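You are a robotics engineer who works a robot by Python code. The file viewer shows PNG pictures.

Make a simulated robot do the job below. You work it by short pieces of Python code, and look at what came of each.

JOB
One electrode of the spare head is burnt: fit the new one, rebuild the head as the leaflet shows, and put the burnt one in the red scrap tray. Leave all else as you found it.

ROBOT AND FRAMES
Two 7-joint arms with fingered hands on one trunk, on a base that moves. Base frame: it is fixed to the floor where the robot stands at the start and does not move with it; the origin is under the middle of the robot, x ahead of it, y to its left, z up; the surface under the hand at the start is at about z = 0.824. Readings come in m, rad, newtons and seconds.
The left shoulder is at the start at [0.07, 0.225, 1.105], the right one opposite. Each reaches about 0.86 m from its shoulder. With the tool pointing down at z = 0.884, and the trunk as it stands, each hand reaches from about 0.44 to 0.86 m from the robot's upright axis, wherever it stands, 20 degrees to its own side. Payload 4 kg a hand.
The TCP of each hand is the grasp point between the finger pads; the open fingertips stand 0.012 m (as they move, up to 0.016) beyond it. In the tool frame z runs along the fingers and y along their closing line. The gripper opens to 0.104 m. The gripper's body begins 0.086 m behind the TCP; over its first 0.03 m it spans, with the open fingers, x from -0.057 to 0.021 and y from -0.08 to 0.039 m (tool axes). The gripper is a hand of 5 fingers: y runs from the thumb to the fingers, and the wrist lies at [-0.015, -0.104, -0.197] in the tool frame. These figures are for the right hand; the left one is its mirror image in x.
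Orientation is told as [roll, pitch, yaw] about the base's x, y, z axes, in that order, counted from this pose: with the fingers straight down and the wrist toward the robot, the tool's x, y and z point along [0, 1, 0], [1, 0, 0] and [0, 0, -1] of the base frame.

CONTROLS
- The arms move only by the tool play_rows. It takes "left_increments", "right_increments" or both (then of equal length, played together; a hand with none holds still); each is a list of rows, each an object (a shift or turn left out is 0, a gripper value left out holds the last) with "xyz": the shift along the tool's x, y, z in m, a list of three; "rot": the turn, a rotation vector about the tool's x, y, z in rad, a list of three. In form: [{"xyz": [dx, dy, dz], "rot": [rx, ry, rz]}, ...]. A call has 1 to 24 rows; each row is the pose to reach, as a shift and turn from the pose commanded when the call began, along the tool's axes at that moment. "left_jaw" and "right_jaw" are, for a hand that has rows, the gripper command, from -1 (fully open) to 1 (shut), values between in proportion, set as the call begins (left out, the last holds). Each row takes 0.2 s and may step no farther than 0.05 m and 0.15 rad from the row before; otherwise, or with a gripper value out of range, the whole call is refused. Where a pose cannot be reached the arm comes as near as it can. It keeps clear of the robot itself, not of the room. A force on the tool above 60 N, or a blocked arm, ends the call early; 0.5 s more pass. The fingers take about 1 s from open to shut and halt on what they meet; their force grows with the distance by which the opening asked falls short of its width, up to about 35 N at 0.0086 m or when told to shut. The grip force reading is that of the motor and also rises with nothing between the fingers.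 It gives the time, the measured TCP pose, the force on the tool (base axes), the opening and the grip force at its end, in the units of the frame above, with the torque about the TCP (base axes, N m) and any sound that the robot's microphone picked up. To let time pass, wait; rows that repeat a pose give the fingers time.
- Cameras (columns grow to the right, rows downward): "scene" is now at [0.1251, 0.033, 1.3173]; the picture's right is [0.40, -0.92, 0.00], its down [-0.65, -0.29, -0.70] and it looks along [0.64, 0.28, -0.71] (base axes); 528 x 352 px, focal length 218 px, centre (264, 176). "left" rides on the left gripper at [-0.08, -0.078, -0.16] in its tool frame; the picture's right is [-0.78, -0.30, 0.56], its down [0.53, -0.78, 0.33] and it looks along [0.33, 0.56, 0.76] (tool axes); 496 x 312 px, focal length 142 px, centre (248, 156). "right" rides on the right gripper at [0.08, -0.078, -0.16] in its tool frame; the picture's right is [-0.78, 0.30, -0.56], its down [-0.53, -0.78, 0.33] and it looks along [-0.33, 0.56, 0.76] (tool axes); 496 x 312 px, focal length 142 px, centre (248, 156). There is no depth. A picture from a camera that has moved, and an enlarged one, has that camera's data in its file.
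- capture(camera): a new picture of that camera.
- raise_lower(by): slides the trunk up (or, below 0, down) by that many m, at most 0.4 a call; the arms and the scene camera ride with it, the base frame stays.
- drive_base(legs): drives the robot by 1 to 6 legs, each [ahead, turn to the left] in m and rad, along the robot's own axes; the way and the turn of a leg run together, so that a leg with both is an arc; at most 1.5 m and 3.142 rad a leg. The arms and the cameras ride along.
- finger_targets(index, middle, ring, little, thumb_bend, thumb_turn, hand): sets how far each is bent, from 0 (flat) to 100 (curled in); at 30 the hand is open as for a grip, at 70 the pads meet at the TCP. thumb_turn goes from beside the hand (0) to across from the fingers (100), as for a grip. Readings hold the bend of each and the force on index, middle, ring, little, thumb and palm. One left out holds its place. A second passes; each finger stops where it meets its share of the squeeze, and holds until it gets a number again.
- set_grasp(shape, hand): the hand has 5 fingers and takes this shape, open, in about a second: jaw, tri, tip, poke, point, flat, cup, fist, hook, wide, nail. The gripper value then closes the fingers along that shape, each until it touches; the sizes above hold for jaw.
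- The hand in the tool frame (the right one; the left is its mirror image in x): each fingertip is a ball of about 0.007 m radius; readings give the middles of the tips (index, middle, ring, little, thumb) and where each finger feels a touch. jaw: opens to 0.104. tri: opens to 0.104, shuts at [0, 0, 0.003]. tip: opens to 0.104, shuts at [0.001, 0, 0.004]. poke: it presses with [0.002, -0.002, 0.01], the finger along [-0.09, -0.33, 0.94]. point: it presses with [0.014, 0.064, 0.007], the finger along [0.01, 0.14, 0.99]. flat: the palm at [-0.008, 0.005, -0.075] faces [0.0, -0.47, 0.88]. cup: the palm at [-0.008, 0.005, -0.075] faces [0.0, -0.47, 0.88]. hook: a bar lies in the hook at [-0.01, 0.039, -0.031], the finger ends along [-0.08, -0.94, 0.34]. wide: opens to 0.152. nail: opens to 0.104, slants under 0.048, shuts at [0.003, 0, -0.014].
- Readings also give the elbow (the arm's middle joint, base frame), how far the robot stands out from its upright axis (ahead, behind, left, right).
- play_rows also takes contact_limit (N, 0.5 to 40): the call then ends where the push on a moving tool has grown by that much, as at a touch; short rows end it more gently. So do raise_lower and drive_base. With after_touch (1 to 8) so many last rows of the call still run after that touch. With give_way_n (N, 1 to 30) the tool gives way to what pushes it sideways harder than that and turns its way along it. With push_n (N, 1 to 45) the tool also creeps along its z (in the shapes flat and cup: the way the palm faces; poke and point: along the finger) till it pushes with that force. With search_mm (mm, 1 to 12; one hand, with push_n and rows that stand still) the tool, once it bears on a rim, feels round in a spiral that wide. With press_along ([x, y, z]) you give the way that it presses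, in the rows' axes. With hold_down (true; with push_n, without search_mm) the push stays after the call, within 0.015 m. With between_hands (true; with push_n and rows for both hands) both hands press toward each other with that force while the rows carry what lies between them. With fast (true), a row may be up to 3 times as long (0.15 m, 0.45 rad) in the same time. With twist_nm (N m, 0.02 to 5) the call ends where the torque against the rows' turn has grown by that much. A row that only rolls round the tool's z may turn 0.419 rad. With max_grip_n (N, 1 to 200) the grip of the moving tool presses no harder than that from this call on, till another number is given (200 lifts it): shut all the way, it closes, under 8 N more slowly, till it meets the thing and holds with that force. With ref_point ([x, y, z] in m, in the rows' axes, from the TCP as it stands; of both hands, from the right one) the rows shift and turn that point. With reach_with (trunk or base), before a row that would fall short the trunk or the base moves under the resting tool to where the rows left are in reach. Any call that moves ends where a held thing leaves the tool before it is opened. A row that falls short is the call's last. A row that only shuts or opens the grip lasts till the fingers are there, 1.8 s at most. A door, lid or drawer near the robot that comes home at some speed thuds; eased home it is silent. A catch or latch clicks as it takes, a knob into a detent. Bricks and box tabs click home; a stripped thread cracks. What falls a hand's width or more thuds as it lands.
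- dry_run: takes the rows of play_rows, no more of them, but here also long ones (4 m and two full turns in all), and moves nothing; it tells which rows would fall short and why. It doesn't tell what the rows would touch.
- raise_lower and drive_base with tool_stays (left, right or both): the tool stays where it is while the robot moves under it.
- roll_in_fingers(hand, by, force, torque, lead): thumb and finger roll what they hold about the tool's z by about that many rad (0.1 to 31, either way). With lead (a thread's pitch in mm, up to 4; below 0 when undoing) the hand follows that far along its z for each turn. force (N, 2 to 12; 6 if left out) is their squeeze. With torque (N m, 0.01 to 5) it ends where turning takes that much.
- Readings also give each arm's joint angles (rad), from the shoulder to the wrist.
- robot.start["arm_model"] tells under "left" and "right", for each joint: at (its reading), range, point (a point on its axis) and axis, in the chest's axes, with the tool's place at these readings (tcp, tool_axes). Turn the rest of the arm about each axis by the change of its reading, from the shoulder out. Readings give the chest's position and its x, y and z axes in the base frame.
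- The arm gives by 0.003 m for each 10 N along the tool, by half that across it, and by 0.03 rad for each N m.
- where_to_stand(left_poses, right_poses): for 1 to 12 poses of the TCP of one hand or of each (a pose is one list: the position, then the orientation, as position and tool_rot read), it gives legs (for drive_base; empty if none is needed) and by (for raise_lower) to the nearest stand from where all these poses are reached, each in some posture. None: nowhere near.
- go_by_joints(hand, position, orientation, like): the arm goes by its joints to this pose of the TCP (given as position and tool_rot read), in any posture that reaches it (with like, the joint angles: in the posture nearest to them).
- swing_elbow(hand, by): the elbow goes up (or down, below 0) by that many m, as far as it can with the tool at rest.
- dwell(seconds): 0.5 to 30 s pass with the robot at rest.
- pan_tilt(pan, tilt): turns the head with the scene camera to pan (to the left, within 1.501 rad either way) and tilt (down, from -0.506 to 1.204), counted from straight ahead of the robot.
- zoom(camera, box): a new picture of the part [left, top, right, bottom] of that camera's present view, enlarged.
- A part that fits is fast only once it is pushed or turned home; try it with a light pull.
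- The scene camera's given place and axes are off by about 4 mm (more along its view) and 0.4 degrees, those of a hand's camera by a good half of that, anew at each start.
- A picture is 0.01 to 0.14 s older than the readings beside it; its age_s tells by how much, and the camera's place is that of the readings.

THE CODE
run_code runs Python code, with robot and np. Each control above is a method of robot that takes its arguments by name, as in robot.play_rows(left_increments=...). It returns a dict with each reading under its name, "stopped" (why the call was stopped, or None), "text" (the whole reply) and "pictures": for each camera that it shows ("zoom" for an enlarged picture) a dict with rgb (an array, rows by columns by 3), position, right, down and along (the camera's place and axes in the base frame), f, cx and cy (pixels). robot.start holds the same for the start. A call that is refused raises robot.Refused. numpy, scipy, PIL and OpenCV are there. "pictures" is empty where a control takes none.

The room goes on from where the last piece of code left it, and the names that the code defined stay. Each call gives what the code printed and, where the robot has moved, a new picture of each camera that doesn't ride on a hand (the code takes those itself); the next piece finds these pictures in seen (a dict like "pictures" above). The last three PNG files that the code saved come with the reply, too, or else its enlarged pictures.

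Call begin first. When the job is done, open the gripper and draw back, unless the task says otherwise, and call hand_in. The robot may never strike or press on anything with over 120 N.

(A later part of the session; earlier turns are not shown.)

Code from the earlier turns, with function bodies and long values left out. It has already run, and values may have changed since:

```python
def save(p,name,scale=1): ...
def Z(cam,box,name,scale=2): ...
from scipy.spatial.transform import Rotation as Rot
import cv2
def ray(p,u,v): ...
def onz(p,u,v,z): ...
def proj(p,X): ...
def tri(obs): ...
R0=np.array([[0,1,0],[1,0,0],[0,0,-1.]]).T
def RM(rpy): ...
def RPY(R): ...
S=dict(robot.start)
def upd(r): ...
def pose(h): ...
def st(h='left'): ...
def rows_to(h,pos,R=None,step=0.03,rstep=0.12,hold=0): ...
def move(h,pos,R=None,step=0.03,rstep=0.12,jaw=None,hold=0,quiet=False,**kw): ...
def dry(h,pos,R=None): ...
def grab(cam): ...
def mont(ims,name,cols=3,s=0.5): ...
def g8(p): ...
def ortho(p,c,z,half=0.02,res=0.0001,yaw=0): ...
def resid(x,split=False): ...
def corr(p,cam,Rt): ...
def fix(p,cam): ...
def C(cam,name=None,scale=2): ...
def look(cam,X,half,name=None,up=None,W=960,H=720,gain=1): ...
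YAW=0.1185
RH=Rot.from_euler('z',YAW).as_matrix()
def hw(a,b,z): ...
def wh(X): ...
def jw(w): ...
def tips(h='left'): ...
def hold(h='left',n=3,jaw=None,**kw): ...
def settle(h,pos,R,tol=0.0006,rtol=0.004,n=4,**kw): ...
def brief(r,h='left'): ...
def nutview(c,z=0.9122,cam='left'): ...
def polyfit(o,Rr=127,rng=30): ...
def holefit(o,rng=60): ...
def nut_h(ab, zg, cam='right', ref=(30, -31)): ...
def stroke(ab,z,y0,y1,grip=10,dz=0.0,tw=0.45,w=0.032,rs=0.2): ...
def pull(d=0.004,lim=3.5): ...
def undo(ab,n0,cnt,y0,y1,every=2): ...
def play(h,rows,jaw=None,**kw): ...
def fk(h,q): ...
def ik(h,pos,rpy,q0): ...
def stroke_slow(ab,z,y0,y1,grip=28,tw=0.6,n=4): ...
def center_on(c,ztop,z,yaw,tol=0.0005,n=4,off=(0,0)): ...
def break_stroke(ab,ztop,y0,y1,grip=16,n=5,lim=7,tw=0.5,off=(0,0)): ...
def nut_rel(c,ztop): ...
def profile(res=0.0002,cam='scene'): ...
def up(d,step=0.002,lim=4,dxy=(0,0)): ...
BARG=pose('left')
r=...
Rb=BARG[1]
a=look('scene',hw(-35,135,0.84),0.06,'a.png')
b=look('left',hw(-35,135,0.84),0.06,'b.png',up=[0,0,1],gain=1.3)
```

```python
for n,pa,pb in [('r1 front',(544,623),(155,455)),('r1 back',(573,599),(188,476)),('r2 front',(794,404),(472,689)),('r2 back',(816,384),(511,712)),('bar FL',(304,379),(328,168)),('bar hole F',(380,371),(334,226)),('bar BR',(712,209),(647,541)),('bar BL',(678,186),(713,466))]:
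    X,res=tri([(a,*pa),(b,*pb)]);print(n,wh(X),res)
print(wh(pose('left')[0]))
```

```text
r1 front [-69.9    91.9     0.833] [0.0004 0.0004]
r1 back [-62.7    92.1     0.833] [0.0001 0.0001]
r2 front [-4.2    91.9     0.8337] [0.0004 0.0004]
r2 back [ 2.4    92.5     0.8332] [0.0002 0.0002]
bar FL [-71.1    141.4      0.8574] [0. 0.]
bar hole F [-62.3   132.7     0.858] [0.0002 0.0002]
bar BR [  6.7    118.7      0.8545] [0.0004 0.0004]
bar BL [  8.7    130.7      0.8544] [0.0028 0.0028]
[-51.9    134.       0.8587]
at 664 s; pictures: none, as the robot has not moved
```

```python
r=move('left',hw(-51.5,134.5,0.8375),Rb,step=0.0015,contact_limit=3)
print(wh(pose('left')[0]))
a=look('scene',hw(-35,135,0.838),0.045,'a.png',gain=1.3);b=look('left',hw(-35,135,0.838),0.045,'b.png',up=[0,0,1],gain=1.3)
```

```text
t 667.8 left pos [0.4737, 0.4189, 0.8423] rot [0.0, -0.029, 1.688] F [-0.5, 0.6, 1.7] M [-0.02, 0.01, 0.01] w 0.0111 g 10.2 ff [9.5, 0.0, 0.0, 0.0, 9.4, 0.0] stop stopped in row 15 (left hand): the force on the tool changed by as much as was asked; the commanded pose now lies on the row's line, as far along as the tool got
[-51.4    133.5      0.8423]
at 668 s; pictures: scene, a.png, b.png
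```

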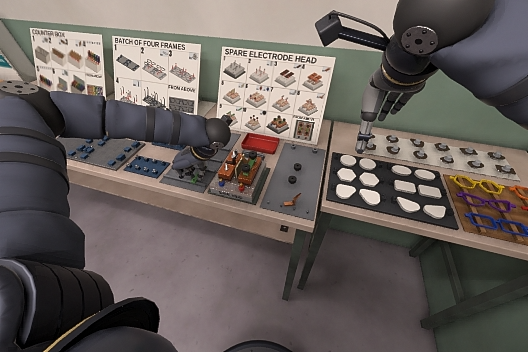

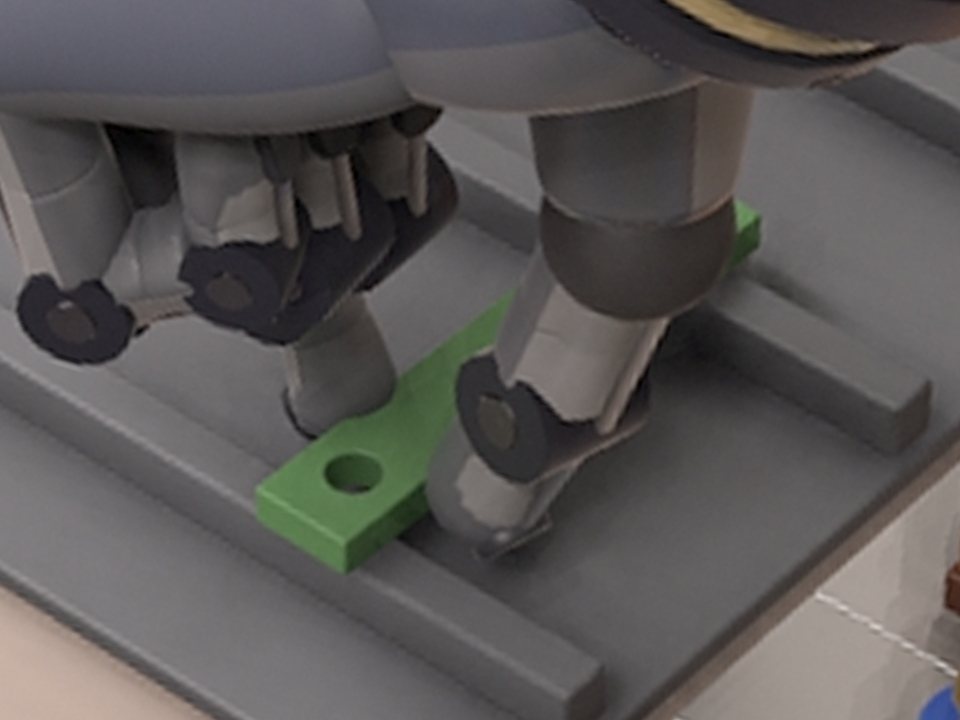

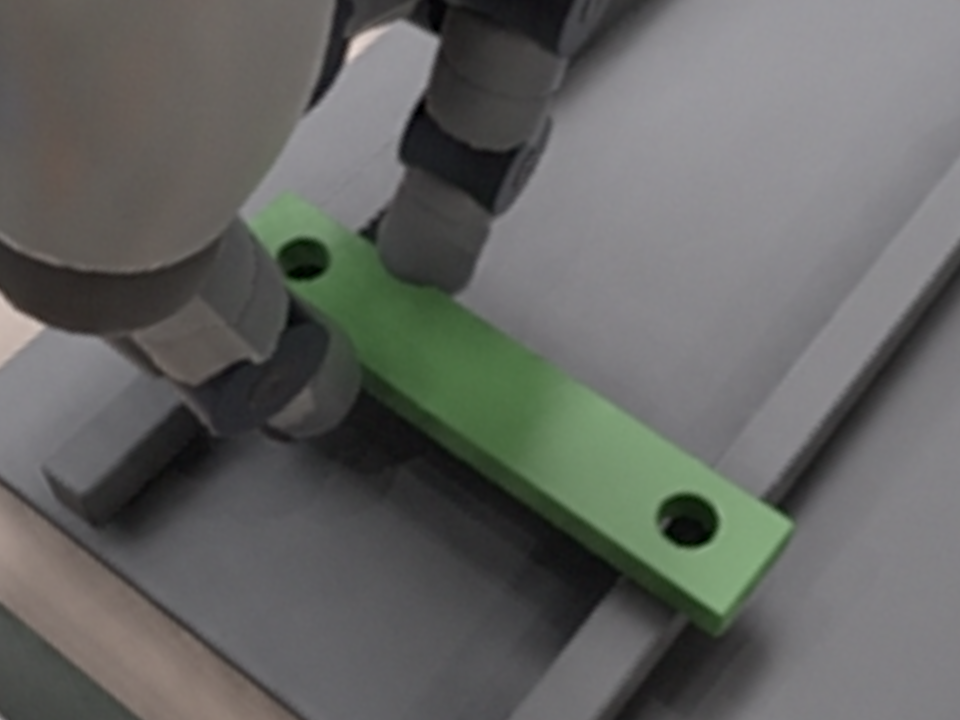

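```python
hold('left',4,jw(0.024))
up(0.02,step=0.004,lim=5)
move('left',hw(-51,135,0.95),Rb,step=0.02,max_grip_n=200)
move('left',hw(-20,120,0.98),[0,0,0.0],step=0.02,rstep=0.12,hold=1);print(S['left_joint angles'])
move('left',[0.61,0.40,0.96],[0,0,0],step=0.03,hold=1)
t1=look('left',hw(0,22,0.89),0.045,'a.png',up=RH@[1,0,0],gain=1.3)
t3=look('scene',hw(0,22,0.89),0.04,'b.png',gain=1.3)
t4=look('right',hw(0,22,0.89),0.04,'c.png',gain=1.3)
```

```text
at [-51.4    135.2      0.8601] F [0.1, -0.1, 0.1] w 0.0239 [[-0.0006, 0.0064, 0.0031], None, None, None, [0.0003, -0.0082, 0.0035]] None
t 672.5 left pos [0.4747, 0.4191, 0.9508] rot [-0.008, -0.031, 1.688] F [-0.3, -0.7, -0.4] M [0.0, 0.0, -0.01] w 0.0239 g 0.0 ff [0.0, 0.0, 0.0, 0.1, 0.0, 0.1] stop None
t 676.1 left pos [0.5046, 0.4114, 0.9796] rot [0.005, 0.002, 0.004] F [0.4, 0.4, 0.3] M [-0.01, 0.0, 0.0] w 0.0239 g 0.1 ff [0.0, 0.0, 0.1, 0.0, 0.0, 0.0] stop None
[2.133, 1.466, -1.981, 1.957, 1.356, -1.126, 0.546]
t 677.5 left pos [0.612, 0.3974, 0.9599] rot [-0.003, -0.001, -0.005] F [-0.3, 0.2, 0.1] M [0.04, -0.06, 0.0] w 0.024 g 0.0 ff [0.1, 0.0, 0.1, 0.0, 0.0, 0.1] stop None
at 677 s; pictures: scene, a.png, b.png, c.png
```

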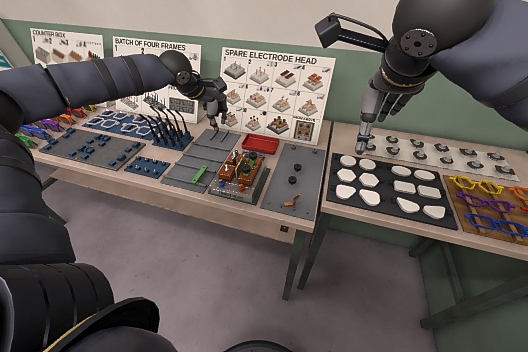

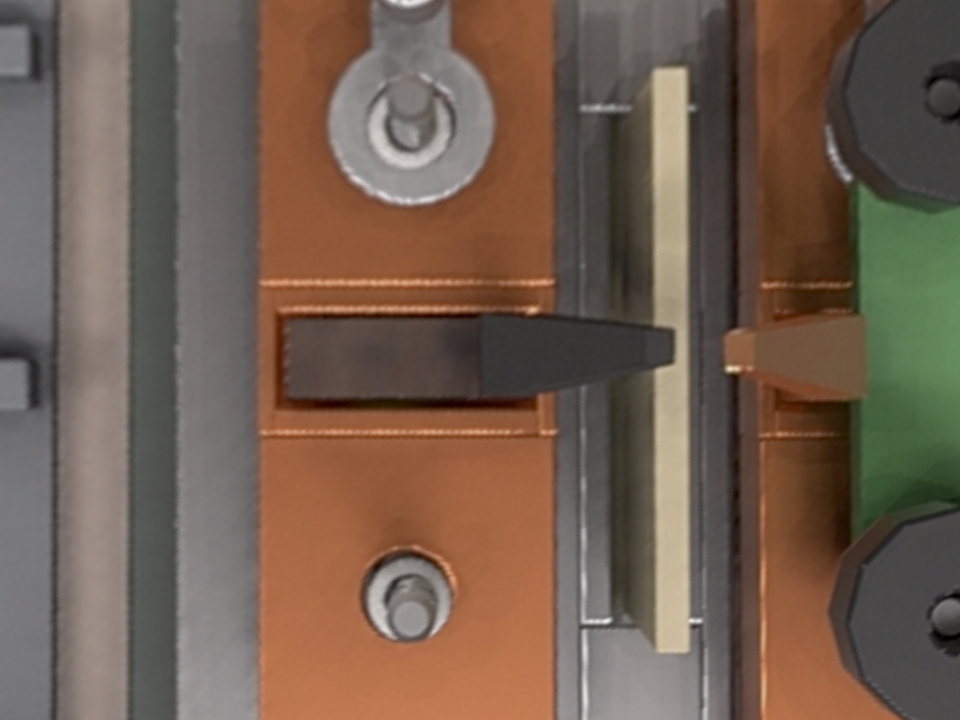

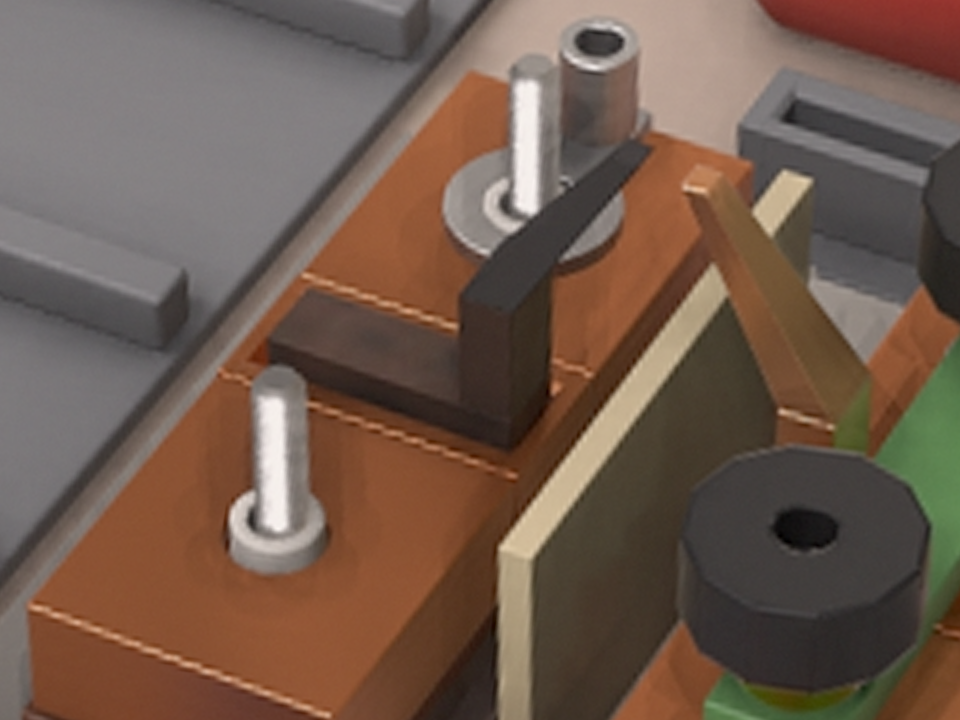

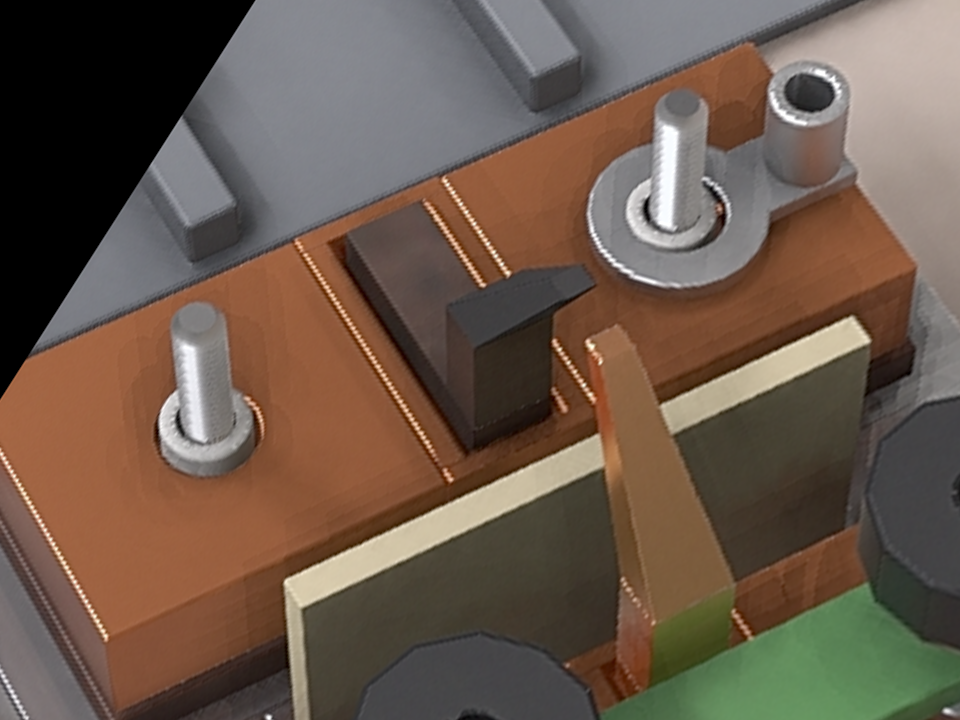

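```python
for n,pa,pb,pc in [('foot FL top',(288,397),(270,341),(346,237)),('foot BL top',(288,319),(315,289),(421,202)),('shoulder FL',(482,397),(461,297),(449,305)),('shoulder FR',(540,395),(514,312),(474,341)),('tip F',(672,361),(635,157),(567,299)),('studF',(412,619),(279,379),(198,320)),('studB',(411,95),(533,67),(681,102)),('rtip',(738,350),(702,181),(606,337))]:
    X,res=tri([(t1,*pa),(t3,*pb),(t4,*pc)]);print(n,wh(X),res)
for n,u,v in [('pBL',277,309),('pFL',277,408),('pFR',538,408),('pBR',538,309),('blockL',260,360),('blockR',555,420)]: print(n,wh(onz(t1,u,v,0.882)))
ELV0=t1
def Rel(yaw,tilt=0.17): return Rot.from_euler('z',yaw).as_matrix()@Rot.from_euler('x',tilt).as_matrix()@R0
RE=Rel(YAW)
move('left',hw(0,19,0.96),RE,jaw=jw(0.019),hold=1)
move('left',hw(0,18.5,0.925),RE,step=0.01,hold=1,contact_limit=4)
print(S['left_fingertips'],[wh(t) for t in tips()[[0,4]]],S['left_joint angles'])
a=look('scene',hw(0,19,0.905),0.04,'a.png',gain=1.3);b=look('left',hw(0,19,0.905),0.04,'b.png',up=[0,0,1],gain=1.3);c=look('right',hw(0,19,0.905),0.04,'c.png',gain=1.3)
```

```text
foot FL top [-4.4    46.3     0.8866] [0.0002 0.0001 0.0003]
foot BL top [ 5.4    46.2     0.8869] [0.0002 0.0003 0.0003]
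shoulder FL [-4.4   22.     0.903] [0.0003 0.0003 0.0006]
shoulder FR [-4.5    15.4     0.9039] [0.0003 0.0006 0.0007]
tip F [-1.1     2.4     0.9273] [0.0001 0.0005 0.0004]
studF [-30.1     30.2      0.9079] [0.0002 0.0003 0.0004]
studB [30.1    30.6     0.9075] [0.0005 0.0005 0.0004]
rtip [-0.     -4.4     0.9268] [0.0003 0.0006 0.0007]
pBL [ 6.8   48.2    0.882]
pFL [-6.    48.1    0.882]
pFR [-6.    14.4    0.882]
pBR [ 6.8   14.4    0.882]
blockL [ 0.2   50.3    0.882]
blockR [-7.5   12.2    0.882]
t 679.0 left pos [0.5391, 0.3156, 0.9611] rot [0.173, 0.0, 0.124] F [0.1, -0.3, 1.1] M [-0.02, 0.02, 0.03] w 0.017 g 0.0 ff [0.0, 0.1, 0.0, 0.0, 0.1, 0.1] stop None
t 681.0 left pos [0.5368, 0.3075, 0.9243] rot [0.17, 0.002, 0.115] F [0.6, 0.2, 0.2] M [0.0, -0.02, -0.01] w 0.017 g 0.2 ff [0.0, 0.1, 0.0, 0.0, 0.0, 0.0] stop None
[[0.0004, 0.0149, 0.0038], [0.0089, -0.0039, -0.0478], [0.0245, -0.0078, -0.0549], [0.037, -0.0082, -0.0626], [0.0001, -0.0165, 0.0025]] [array([13.    , 16.4   ,  0.9206]), array([-18.4   ,  16.    ,   0.9219])] [2.059, 1.049, -2.162, 2.044, 1.028, -1.176, 1.189]
at 681 s; pictures: scene, a.png, b.png, c.png
```

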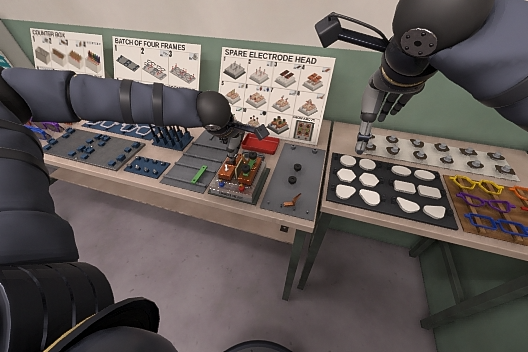

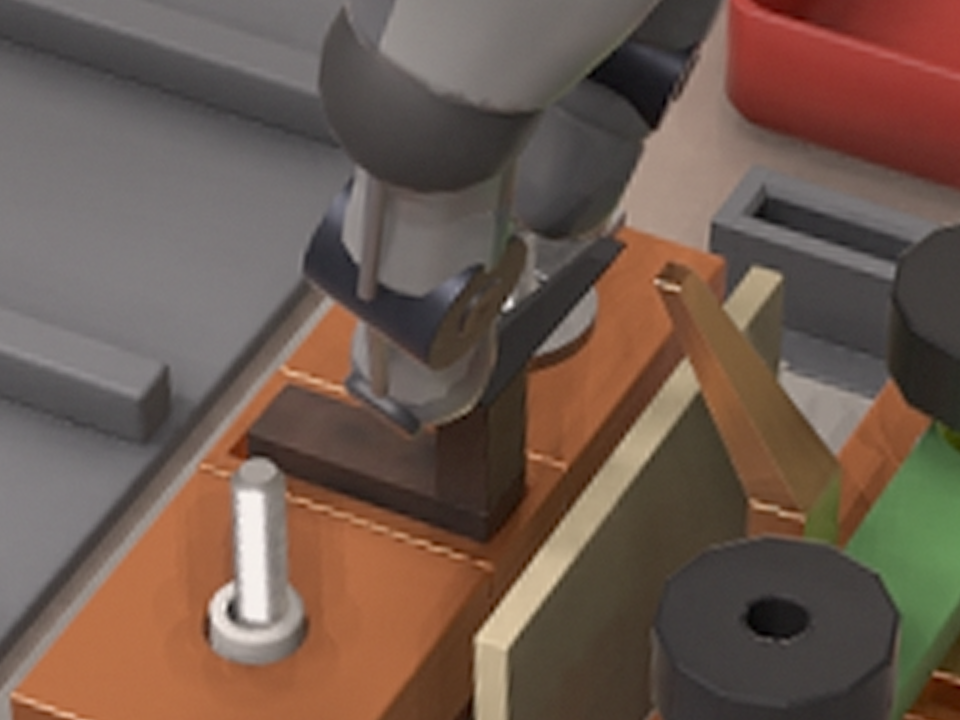

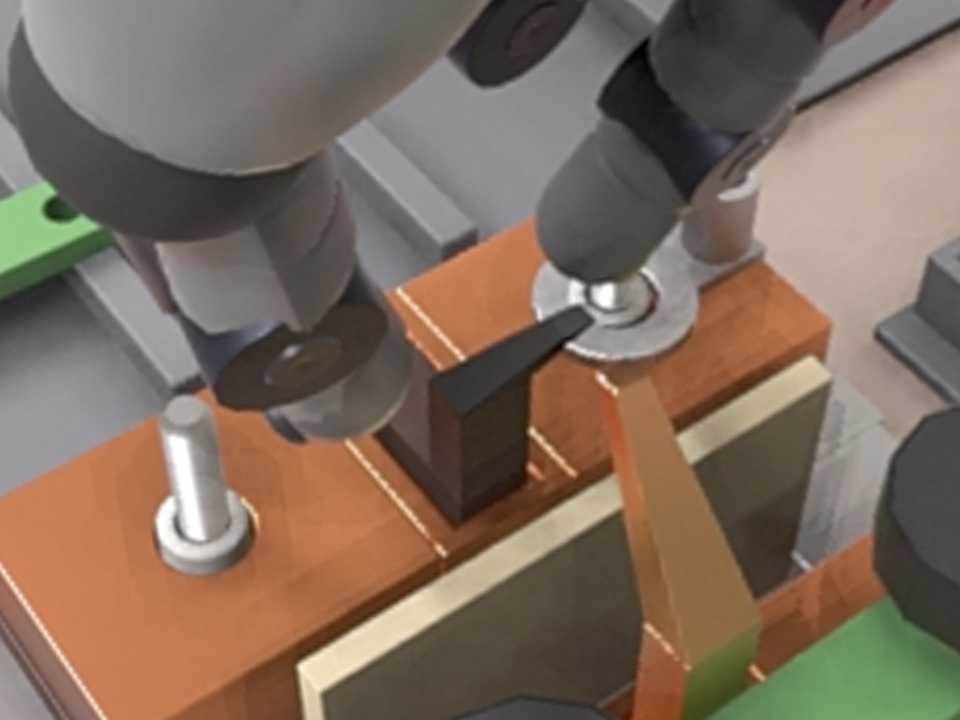

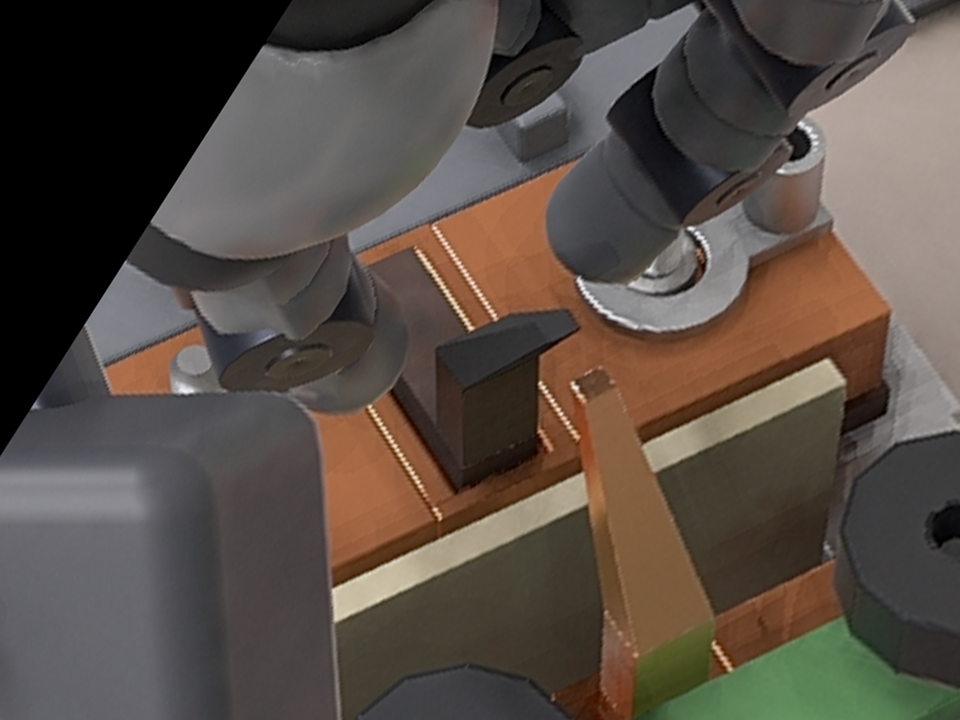

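```python
CMD={}
def sync(h='left'):
    p,R=pose(h);CMD[h]=[p.copy(),R.copy()]
def go(pos=None,R=None,h='left',step=0.01,rstep=0.1,holdn=3,jaw=None,blend=0.35,quiet=False,**kw):
    p0,Rc=CMD[h]
    pos=p0.copy() if pos is None else np.array(pos,float)
    Rt=Rc if R is None else (RM(R) if np.shape(R)==(3,) else np.array(R))
    d=Rc.T@(pos-p0);rv=Rot.from_matrix(Rc.T@Rt).as_rotvec()
    n=int(max(1,np.ceil(np.linalg.norm(d)/step),np.ceil(np.linalg.norm(rv)/rstep)))
    if n+holdn>24:
        f=20/n
        r=go(p0+(pos-p0)*f,Rc@Rot.from_rotvec(rv*f).as_matrix(),h,step*1.001,rstep*1.001,0,jaw,0,True,**kw)
        if r['stopped']: 
            print('at',wh(pose(h)[0]),r['stopped']);return r
        return go(pos,Rt,h,step,rstep,holdn,jaw,blend,quiet,**kw)
    rows=[{'xyz':(d*(i+1)/n).tolist(),'rot':(rv*(i+1)/n).tolist()} for i in range(n)];rows+=[rows[-1]]*holdn
    r=play(h,rows,jaw,**kw)
    pm,Rm=pose(h)
    if r['stopped'] or 'out of reach' in r['text'] or 'push_n' in kw or 'give_way_n' in kw: sync(h)
    else:
        b=blend if holdn>=2 else 0
        CMD[h]=[pos+b*(pm-pos),Rt@Rot.from_rotvec(b*Rot.from_matrix(Rt.T@Rm).as_rotvec()).as_matrix()]
    if not quiet: print('at',wh(pm),'err',(RH.T@(pm-pos)*1000).round(1),(Rot.from_matrix(Rm@Rt.T).as_rotvec()*1000).round(0),'F',S.get(h+'_mean force') or S[h+'_wrist_force'],'w',S[h+'_gripper_width'],(r['stopped'] or '')[:60])
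    return r
sync()
for z in(0.93,0.925,0.93,0.925,0.93,0.925,0.93,0.925): go(hw(0.7,18.3,z),RE)
```

```text
at [ 0.3    16.6     0.9303] err [-0.4 -1.7  0.3] [2. 3. 2.] F [-0.37, -0.15, -0.22] w 0.017 
at [ 1.2    18.9     0.9253] err [0.5 0.6 0.3] [2. 3. 2.] F [0.27, 0.05, 0.15] w 0.017 
at [ 2.     17.2     0.9306] err [ 1.3 -1.1  0.6] [-8. -1.  3.] F [-0.1, 0.36, -0.05] w 0.017 
at [-1.5    19.      0.9258] err [-2.2  0.7  0.8] [-8. -1.  3.] F [0.3, 0.26, -0.13] w 0.017 
at [-0.6    17.5     0.9294] err [-1.3 -0.8 -0.6] [ 1.  2. -6.] F [-0.18, -0.27, 0.02] w 0.017 
at [ 1.     18.6     0.9239] err [ 0.3  0.3 -1.1] [ 3. -2. -1.] F [-0.08, -0.41, -0.28] w 0.017 
at [ 1.1    18.      0.9312] err [ 0.4 -0.3  1.2] [ 1. -2. -1.] F [-0.01, -0.16, 0.06] w 0.017 
at [ 0.9    17.9     0.9245] err [ 0.2 -0.4 -0.5] [ 1. -2. -1.] F [-0.08, -0.14, -0.02] w 0.017
at 688 s; pictures: scene
```

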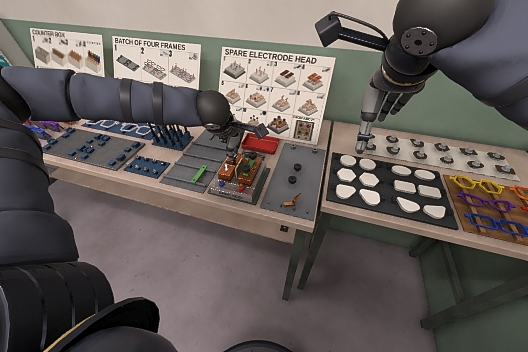

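```python
def track(v0,v1,X,h=45,s=45):
    u=proj(v0,X).round().astype(int);u1=proj(v1,X).round().astype(int)
    T=g8(v0)[u[1]-h:u[1]+h+1,u[0]-h:u[0]+h+1];W_=g8(v1)[u1[1]-h-s:u1[1]+h+s+1,u1[0]-h-s:u1[0]+h+s+1]
    M=cv2.matchTemplate(W_,T,cv2.TM_CCOEFF_NORMED);_,mx,_,l=cv2.minMaxLoc(M)
    return np.array([l[0]-s,l[1]-s])*np.linalg.norm(X-v1['position'])/v1['f']*1000,mx
Xf=hw(-4.5,15.4,0.89)
v0=look('left',Xf,0.03,up=[0,0,1],gain=1.3);log=[]
for i in range(8):
    go(hw(0.7,18.3,0.925+(0.003 if i%2==0 else 0)),RE,blend=0,quiet=True)
    v=look('left',Xf,0.03,up=[0,0,1],gain=1.3);d,mx=track(v0,v,Xf)
    e=(pose('left')[0]-CMD['left'][0])*1000;e2=np.array([e@v['right'],e@v['down']])
    log.append([*e2,*d]);print(e2.round(2),d.round(2),(e2-d).round(2),round(mx,2))
log=np.array(log);print('reading',log[:,:2].std(0),'noise',log[:,2:].std(0),'true',(log[:,:2]-log[:,2:]).std(0))
save(v,'a.png')
```

```text
[ 1.23 -0.44] [0.33 1.08] [ 0.89 -1.52] 0.99
[-0.61  0.44] [-0.17  2.83] [-0.44 -2.39] 0.99
[-0.39  0.29] [0.   1.33] [-0.39 -1.04] 0.98
[-0.19 -1.13] [-0.33  1.33] [ 0.14 -2.46] 0.98
[ 0.73 -0.5 ] [1.17 1.67] [-0.43 -2.17] 0.99
[ 0.51 -0.02] [-0.17  1.33] [ 0.67 -1.35] 0.99
[-0.27 -0.57] [-0.33  0.58] [ 0.07 -1.15] 0.99
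[2.24 0.  ] [0.33 1.83] [ 1.91 -1.83] 0.99
reading [0.9095 0.4812] noise [0.4709 0.6138] true [0.7675 0.5213]
at 695 s; pictures: scene, a.png
```

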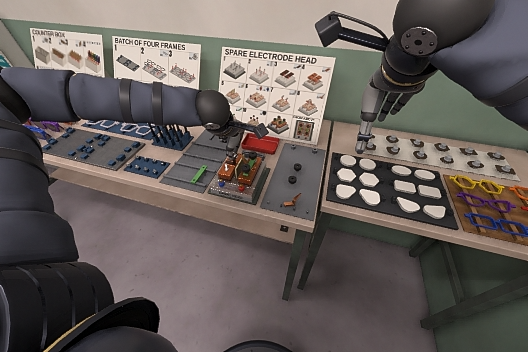

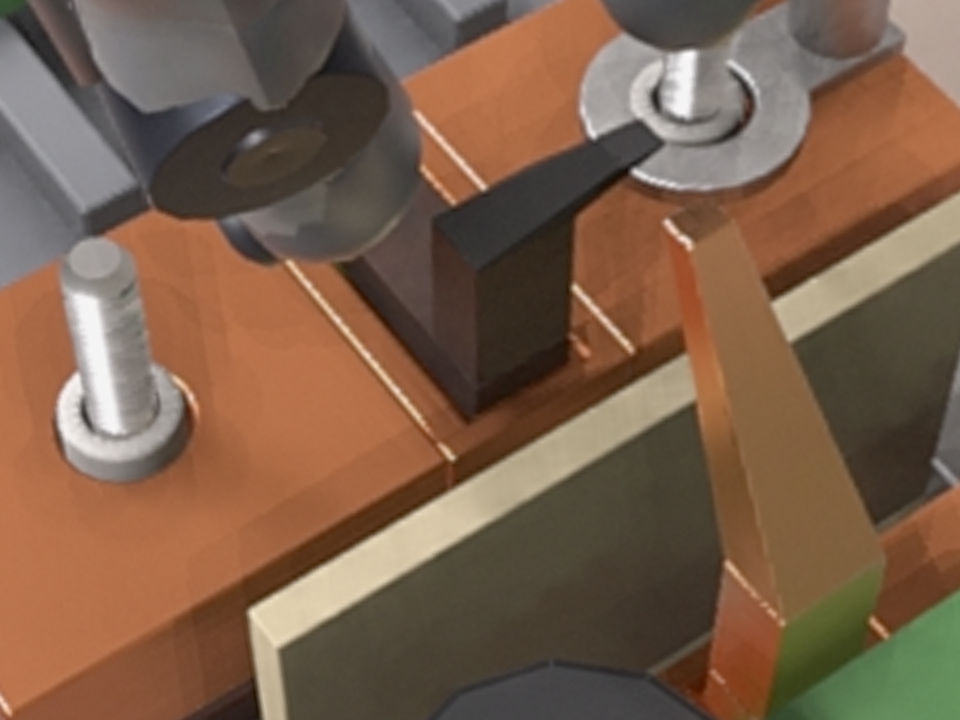

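```python
r=go(hw(0.8,18.3,0.8995),RE,step=0.003,contact_limit=3,holdn=2)
print([wh(t) for t in tips()[[0,4]]])
a=look('left',hw(0,19,0.897),0.03,'a.png',up=[0,0,1],gain=1.3)
if not r['stopped']:
    r=hold('left',7,1,max_grip_n=10);brief(r)
    b=look('left',hw(0,19,0.897),0.03,'b.png',up=[0,0,1],gain=1.3);c=look('scene',hw(0,19,0.897),0.03,'c.png',gain=1.3)
```

```text
at [ 0.6    18.3     0.8986] err [-0.2 -0.  -0.9] [ 1. -2. -1.] F [0.2, -0.26, -0.3] w 0.017 
[array([15.5  , 19.3  ,  0.895]), array([-15.9   ,  18.8   ,   0.8961])]
time: 700.3
left_position: [0.5388, 0.3107, 0.8985]
left_tool_rot: [0.171, -0.002, 0.117]
left_wrist_force: [0.0, 0.0, -0.5]
left_mean force: [-0.05, 0.14, 0.11]
left_moment: [0.01, 0.01, 0.01]
left_gripper_width: 0.0085
left_grip_force: 10.3
left_finger forces: [9.0, 0.0, 0.0, 0.1, 8.9, 0.0]
left_fingertips: [[-0.0007, 0.0092, 0.0037], [0.0079, -0.0034, -0.0586], [0.0251, -0.0057, -0.0646], [0.0372, -0.0056, -0.0711], [-0.0006, -0.0095, 0.0022]]
left_touch: [[-0.0021, 0.0062, 0.0023], -, -, -, [-0.0003, -0.0045, 0.0028]]
left joints allow a turn about the tool's z of: [3.665, -2.094]
at 700 s; pictures: scene, a.png, b.png, c.png
```

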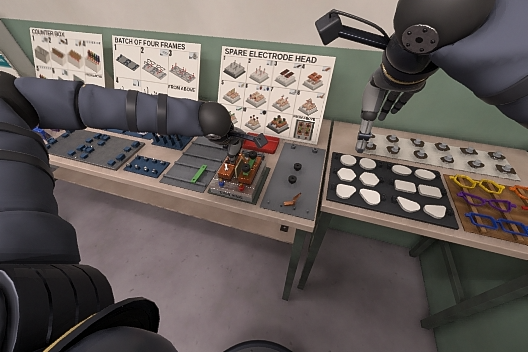

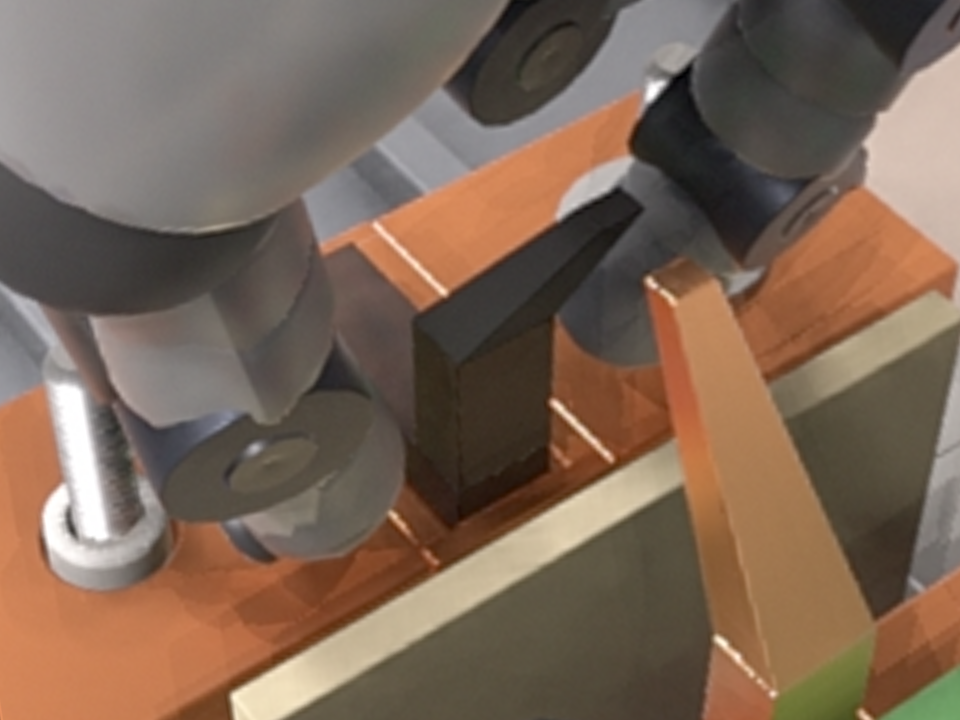

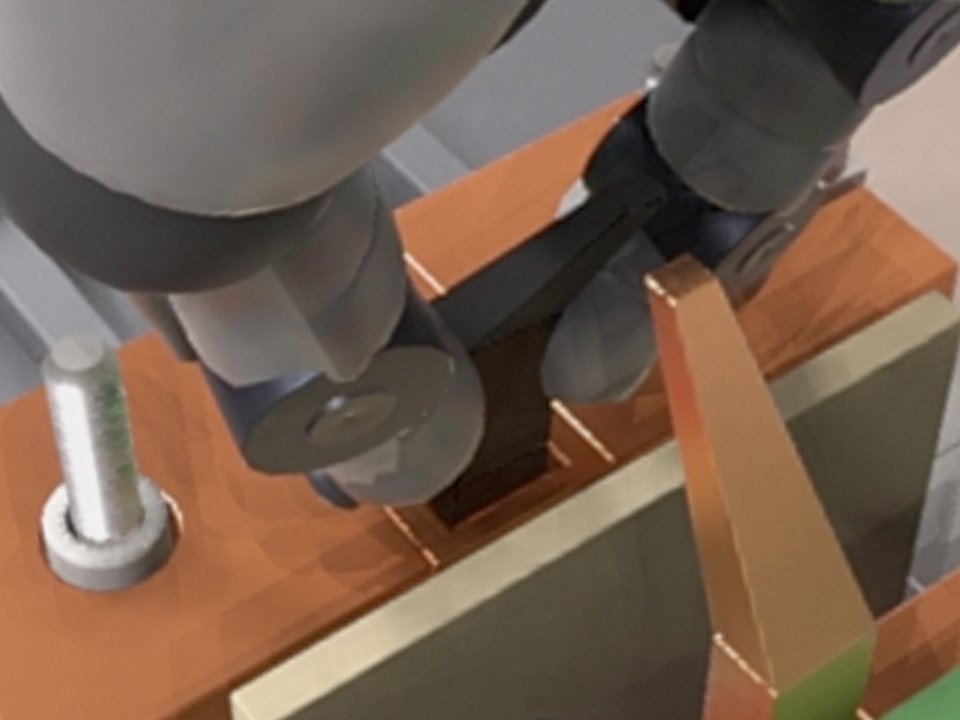

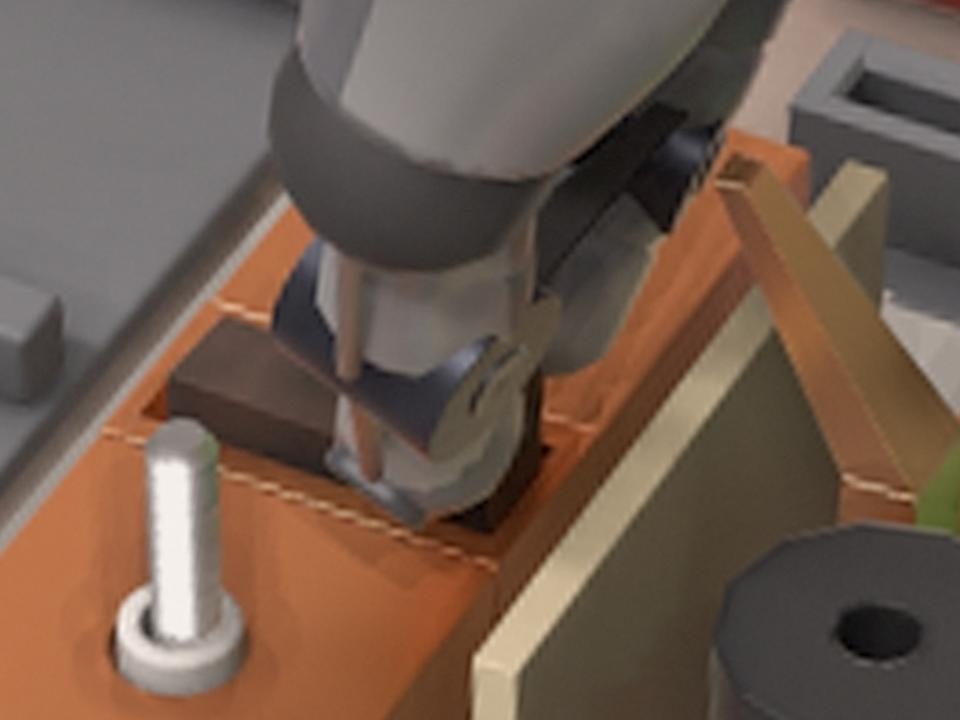

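```python
r=go(hw(0.8,19,0.912),RE,step=0.002,contact_limit=4,holdn=0)
if not r['stopped']: r=go(hw(0.8,20,0.96),RE,step=0.006,holdn=2)
a=look('left',hw(0,25,0.94),0.05,'a.png',up=[0,0,1],gain=1.3)
b=look('left',[0.72,0.30,0.84],0.07,'b.png',up=[0,0,1],gain=1.3);c=look('right',[0.72,0.30,0.84],0.07,'c.png',gain=1.3)
```

```text
at [ 1.1    19.3     0.9123] err [0.3 0.3 0.3] [ 1. -2. -1.] F [-0.1, 0.2, -0.7] w 0.0083 
at [ 1.8    19.4     0.9588] err [ 1.  -0.6 -1.2] [ 1. -2. -1.] F [0.08, -0.32, -0.24] w 0.0077
at 705 s; pictures: scene, a.png, b.png, c.png
```

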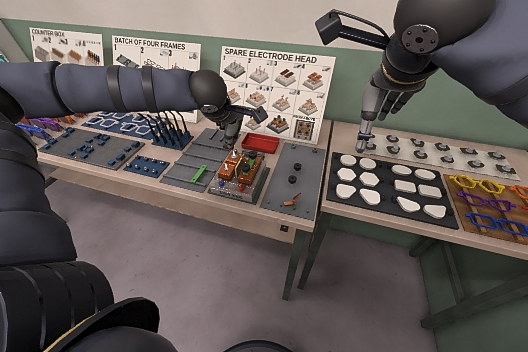

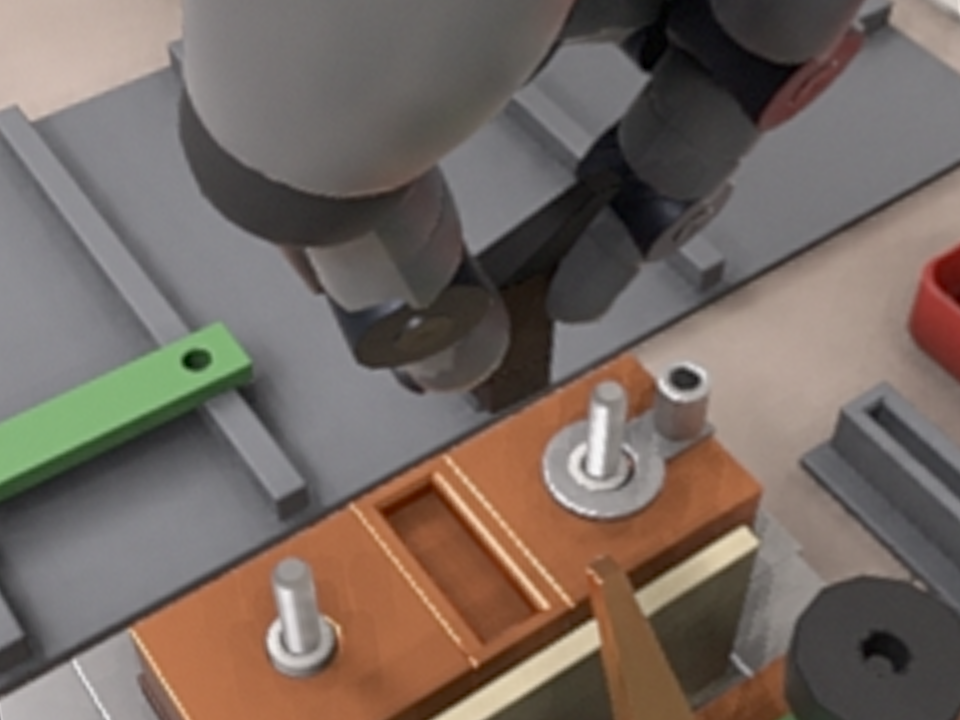

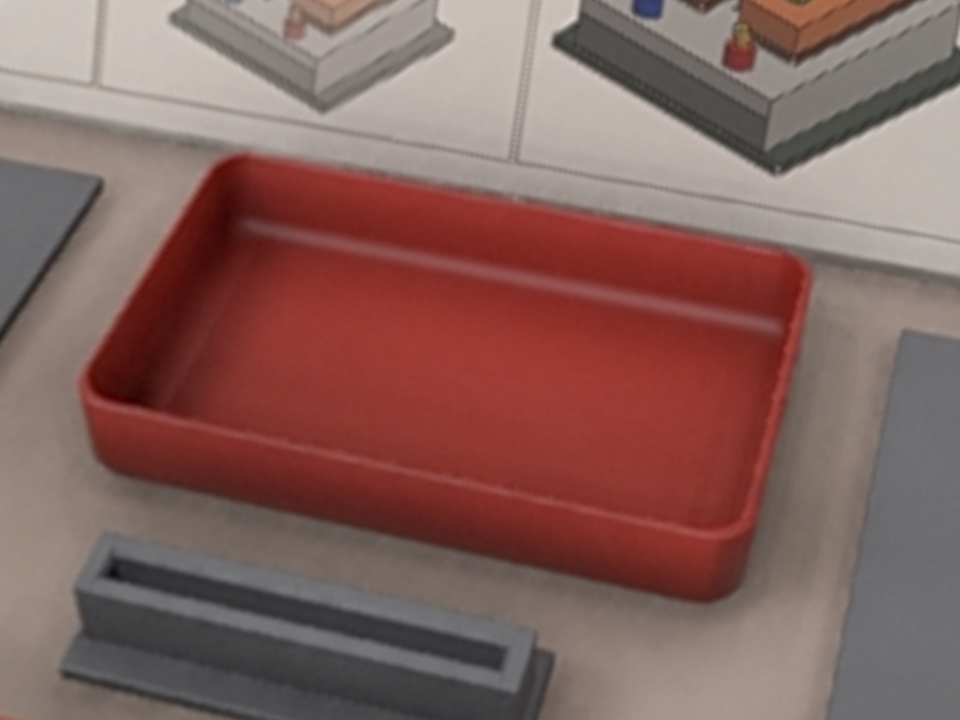

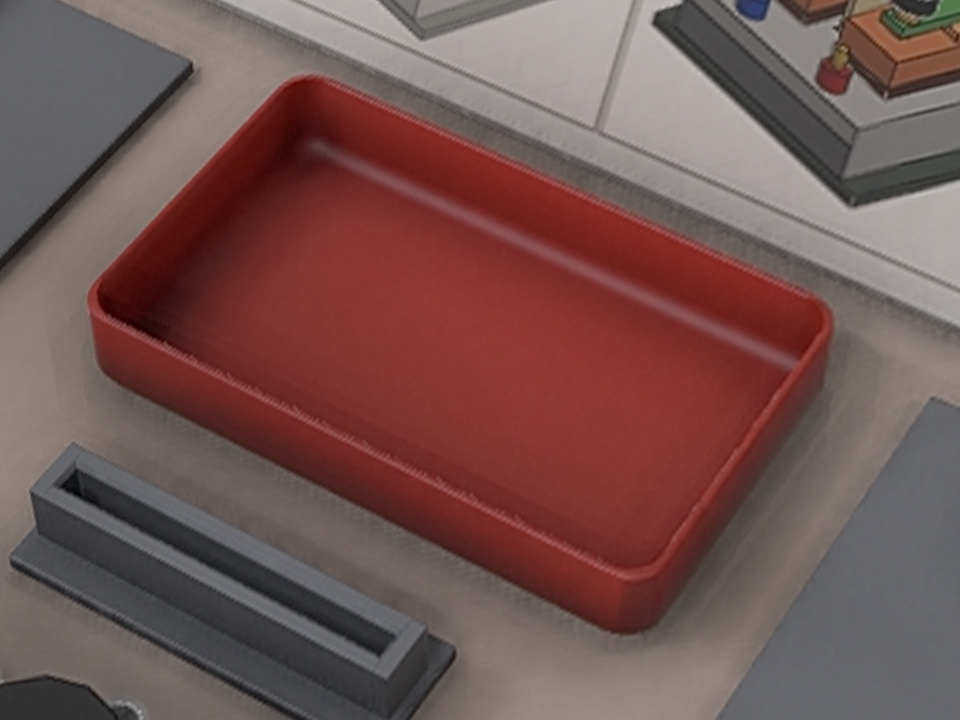

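```python
cs=[]
for pb,pc in [((85,392),(90,303)),((228,155),(298,74)),((808,262),(830,308)),((735,535),(640,578))]:
    X,res=tri([(b,*pb),(c,*pc)]);cs.append(X);print(wh(X),res)
TR=np.mean(cs,0);print(wh(TR),TR)
ta,tb,_=wh(TR)
print(dry('left',hw(ta,tb-5,0.845),Rel(YAW,0.1)).split('\n')[0])
go(hw(ta-2,tb-5,0.96),RE,step=0.02)
go(hw(ta-2,tb-5,0.875),RE,step=0.012,contact_limit=4);print(S['left_joint angles'],S['left_elbow'])
a=look('left',hw(ta,tb,0.845),0.06,'a.png',up=[0,0,1],gain=1.3);c=look('right',hw(ta,tb,0.845),0.06,'c.png',gain=1.3)
```

```text
[148.8     56.7      0.8422] [0.0014 0.0014]
[221.8     56.4      0.8442] [0.0017 0.0017]
[218.3    -69.6      0.8481] [0.0019 0.0019]
[143.8    -69.4      0.8479] [0.0014 0.0014]
[183.2     -6.4      0.8456] [0.7232 0.3077 0.8456]
every row is in reach
at [181.8    -10.1      0.9612] err [0.6 1.3 1.2] [ 1. -2. -1.] F [0.82, 0.1, -0.61] w 0.0081 
at [179.3    -10.6      0.8742] err [-1.9  0.8 -0.8] [ 1. -2. -1.] F [-0.01, -0.04, -0.92] w 0.0081 
[1.731, 0.614, -2.042, 1.192, 1.21, -0.901, 0.876] [0.3497, 0.3988, 1.1573]
at 711 s; pictures: scene, a.png, c.png
```

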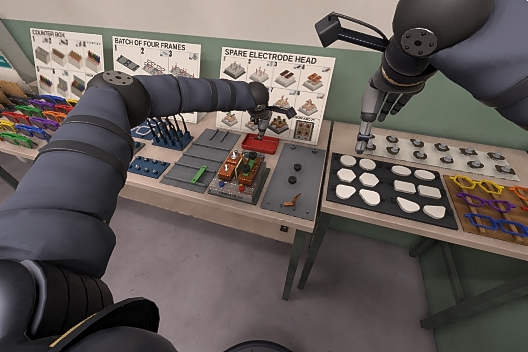

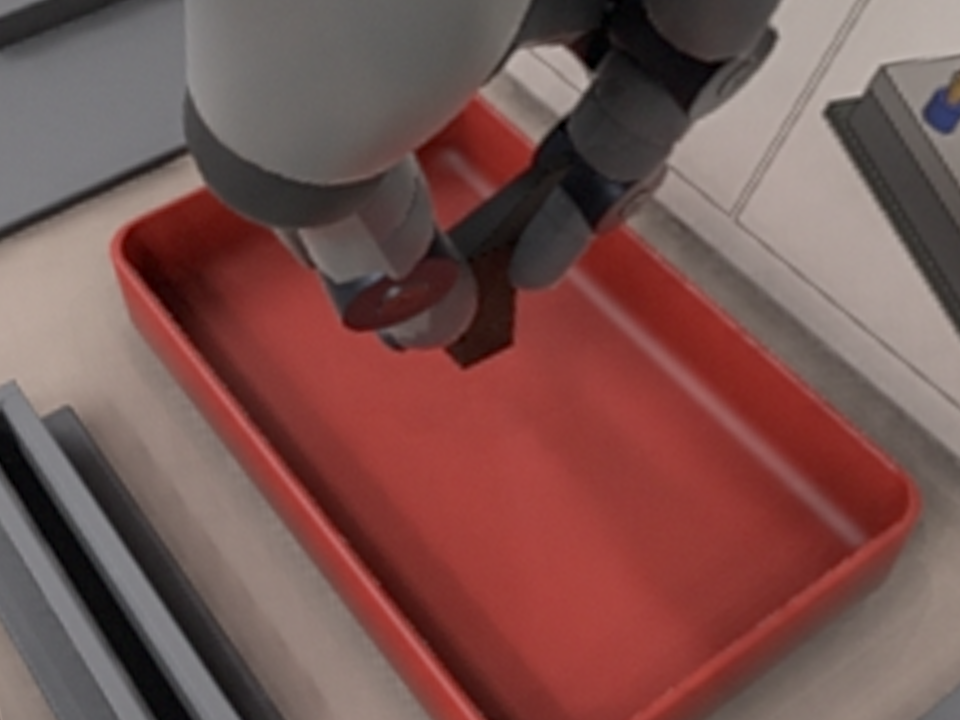

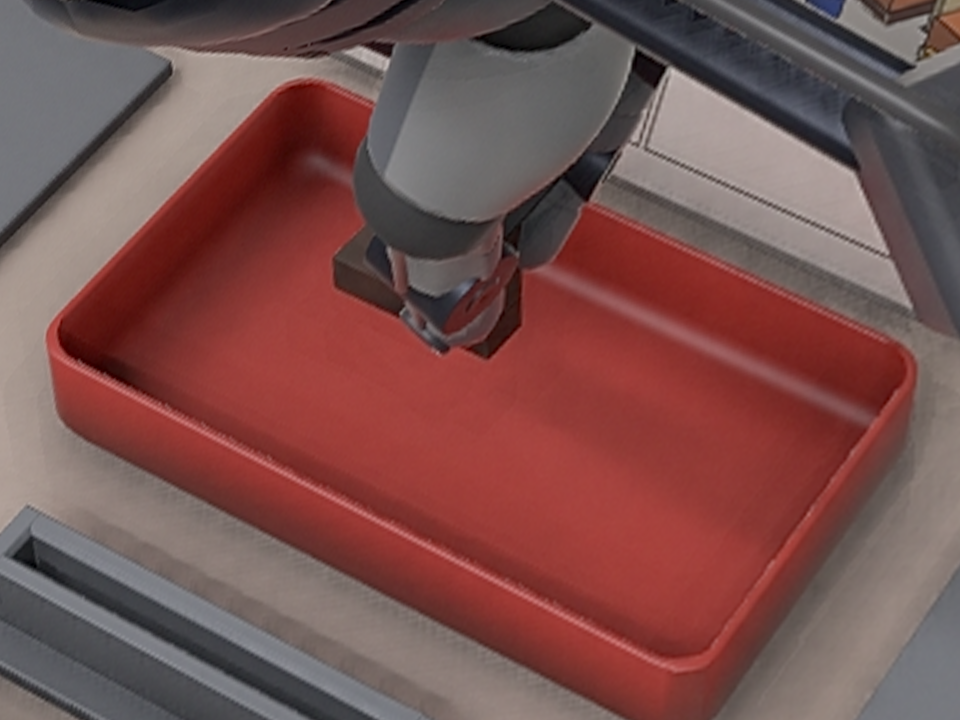

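```python
r=go(hw(ta-1,tb-5,0.84),RE,step=0.002,contact_limit=2.5,holdn=0)
if r['stopped']:
    hold('left',5,jw(0.02))
    a=look('left',hw(ta,tb,0.845),0.05,'a.png',up=[0,0,1],gain=1.3)
    p=CMD['left'][0]
    r=go(p+[0,0,0.045],None,step=0.005,contact_limit=3,max_grip_n=200)
    b=look('left',hw(ta,tb,0.845),0.05,'b.png',up=[0,0,1],gain=1.3);c=look('scene',hw(ta,tb,0.845),0.05,'c.png',gain=1.3)
```

```text
at [183.7    -11.5      0.8446] err [ 1.5 -0.1  4.6] [ 1. -4. -1.] F [0.2, 0.1, 0.6] w 0.0082 stopped in row 18 (left hand): the force on the tool changed
at [182.4    -11.2      0.8903] err [-1.3  0.3  0.7] [-0.  2.  0.] F [-0.09, -0.06, 0.1] w 0.0215
at 720 s; pictures: scene, a.png, b.png, c.png
```

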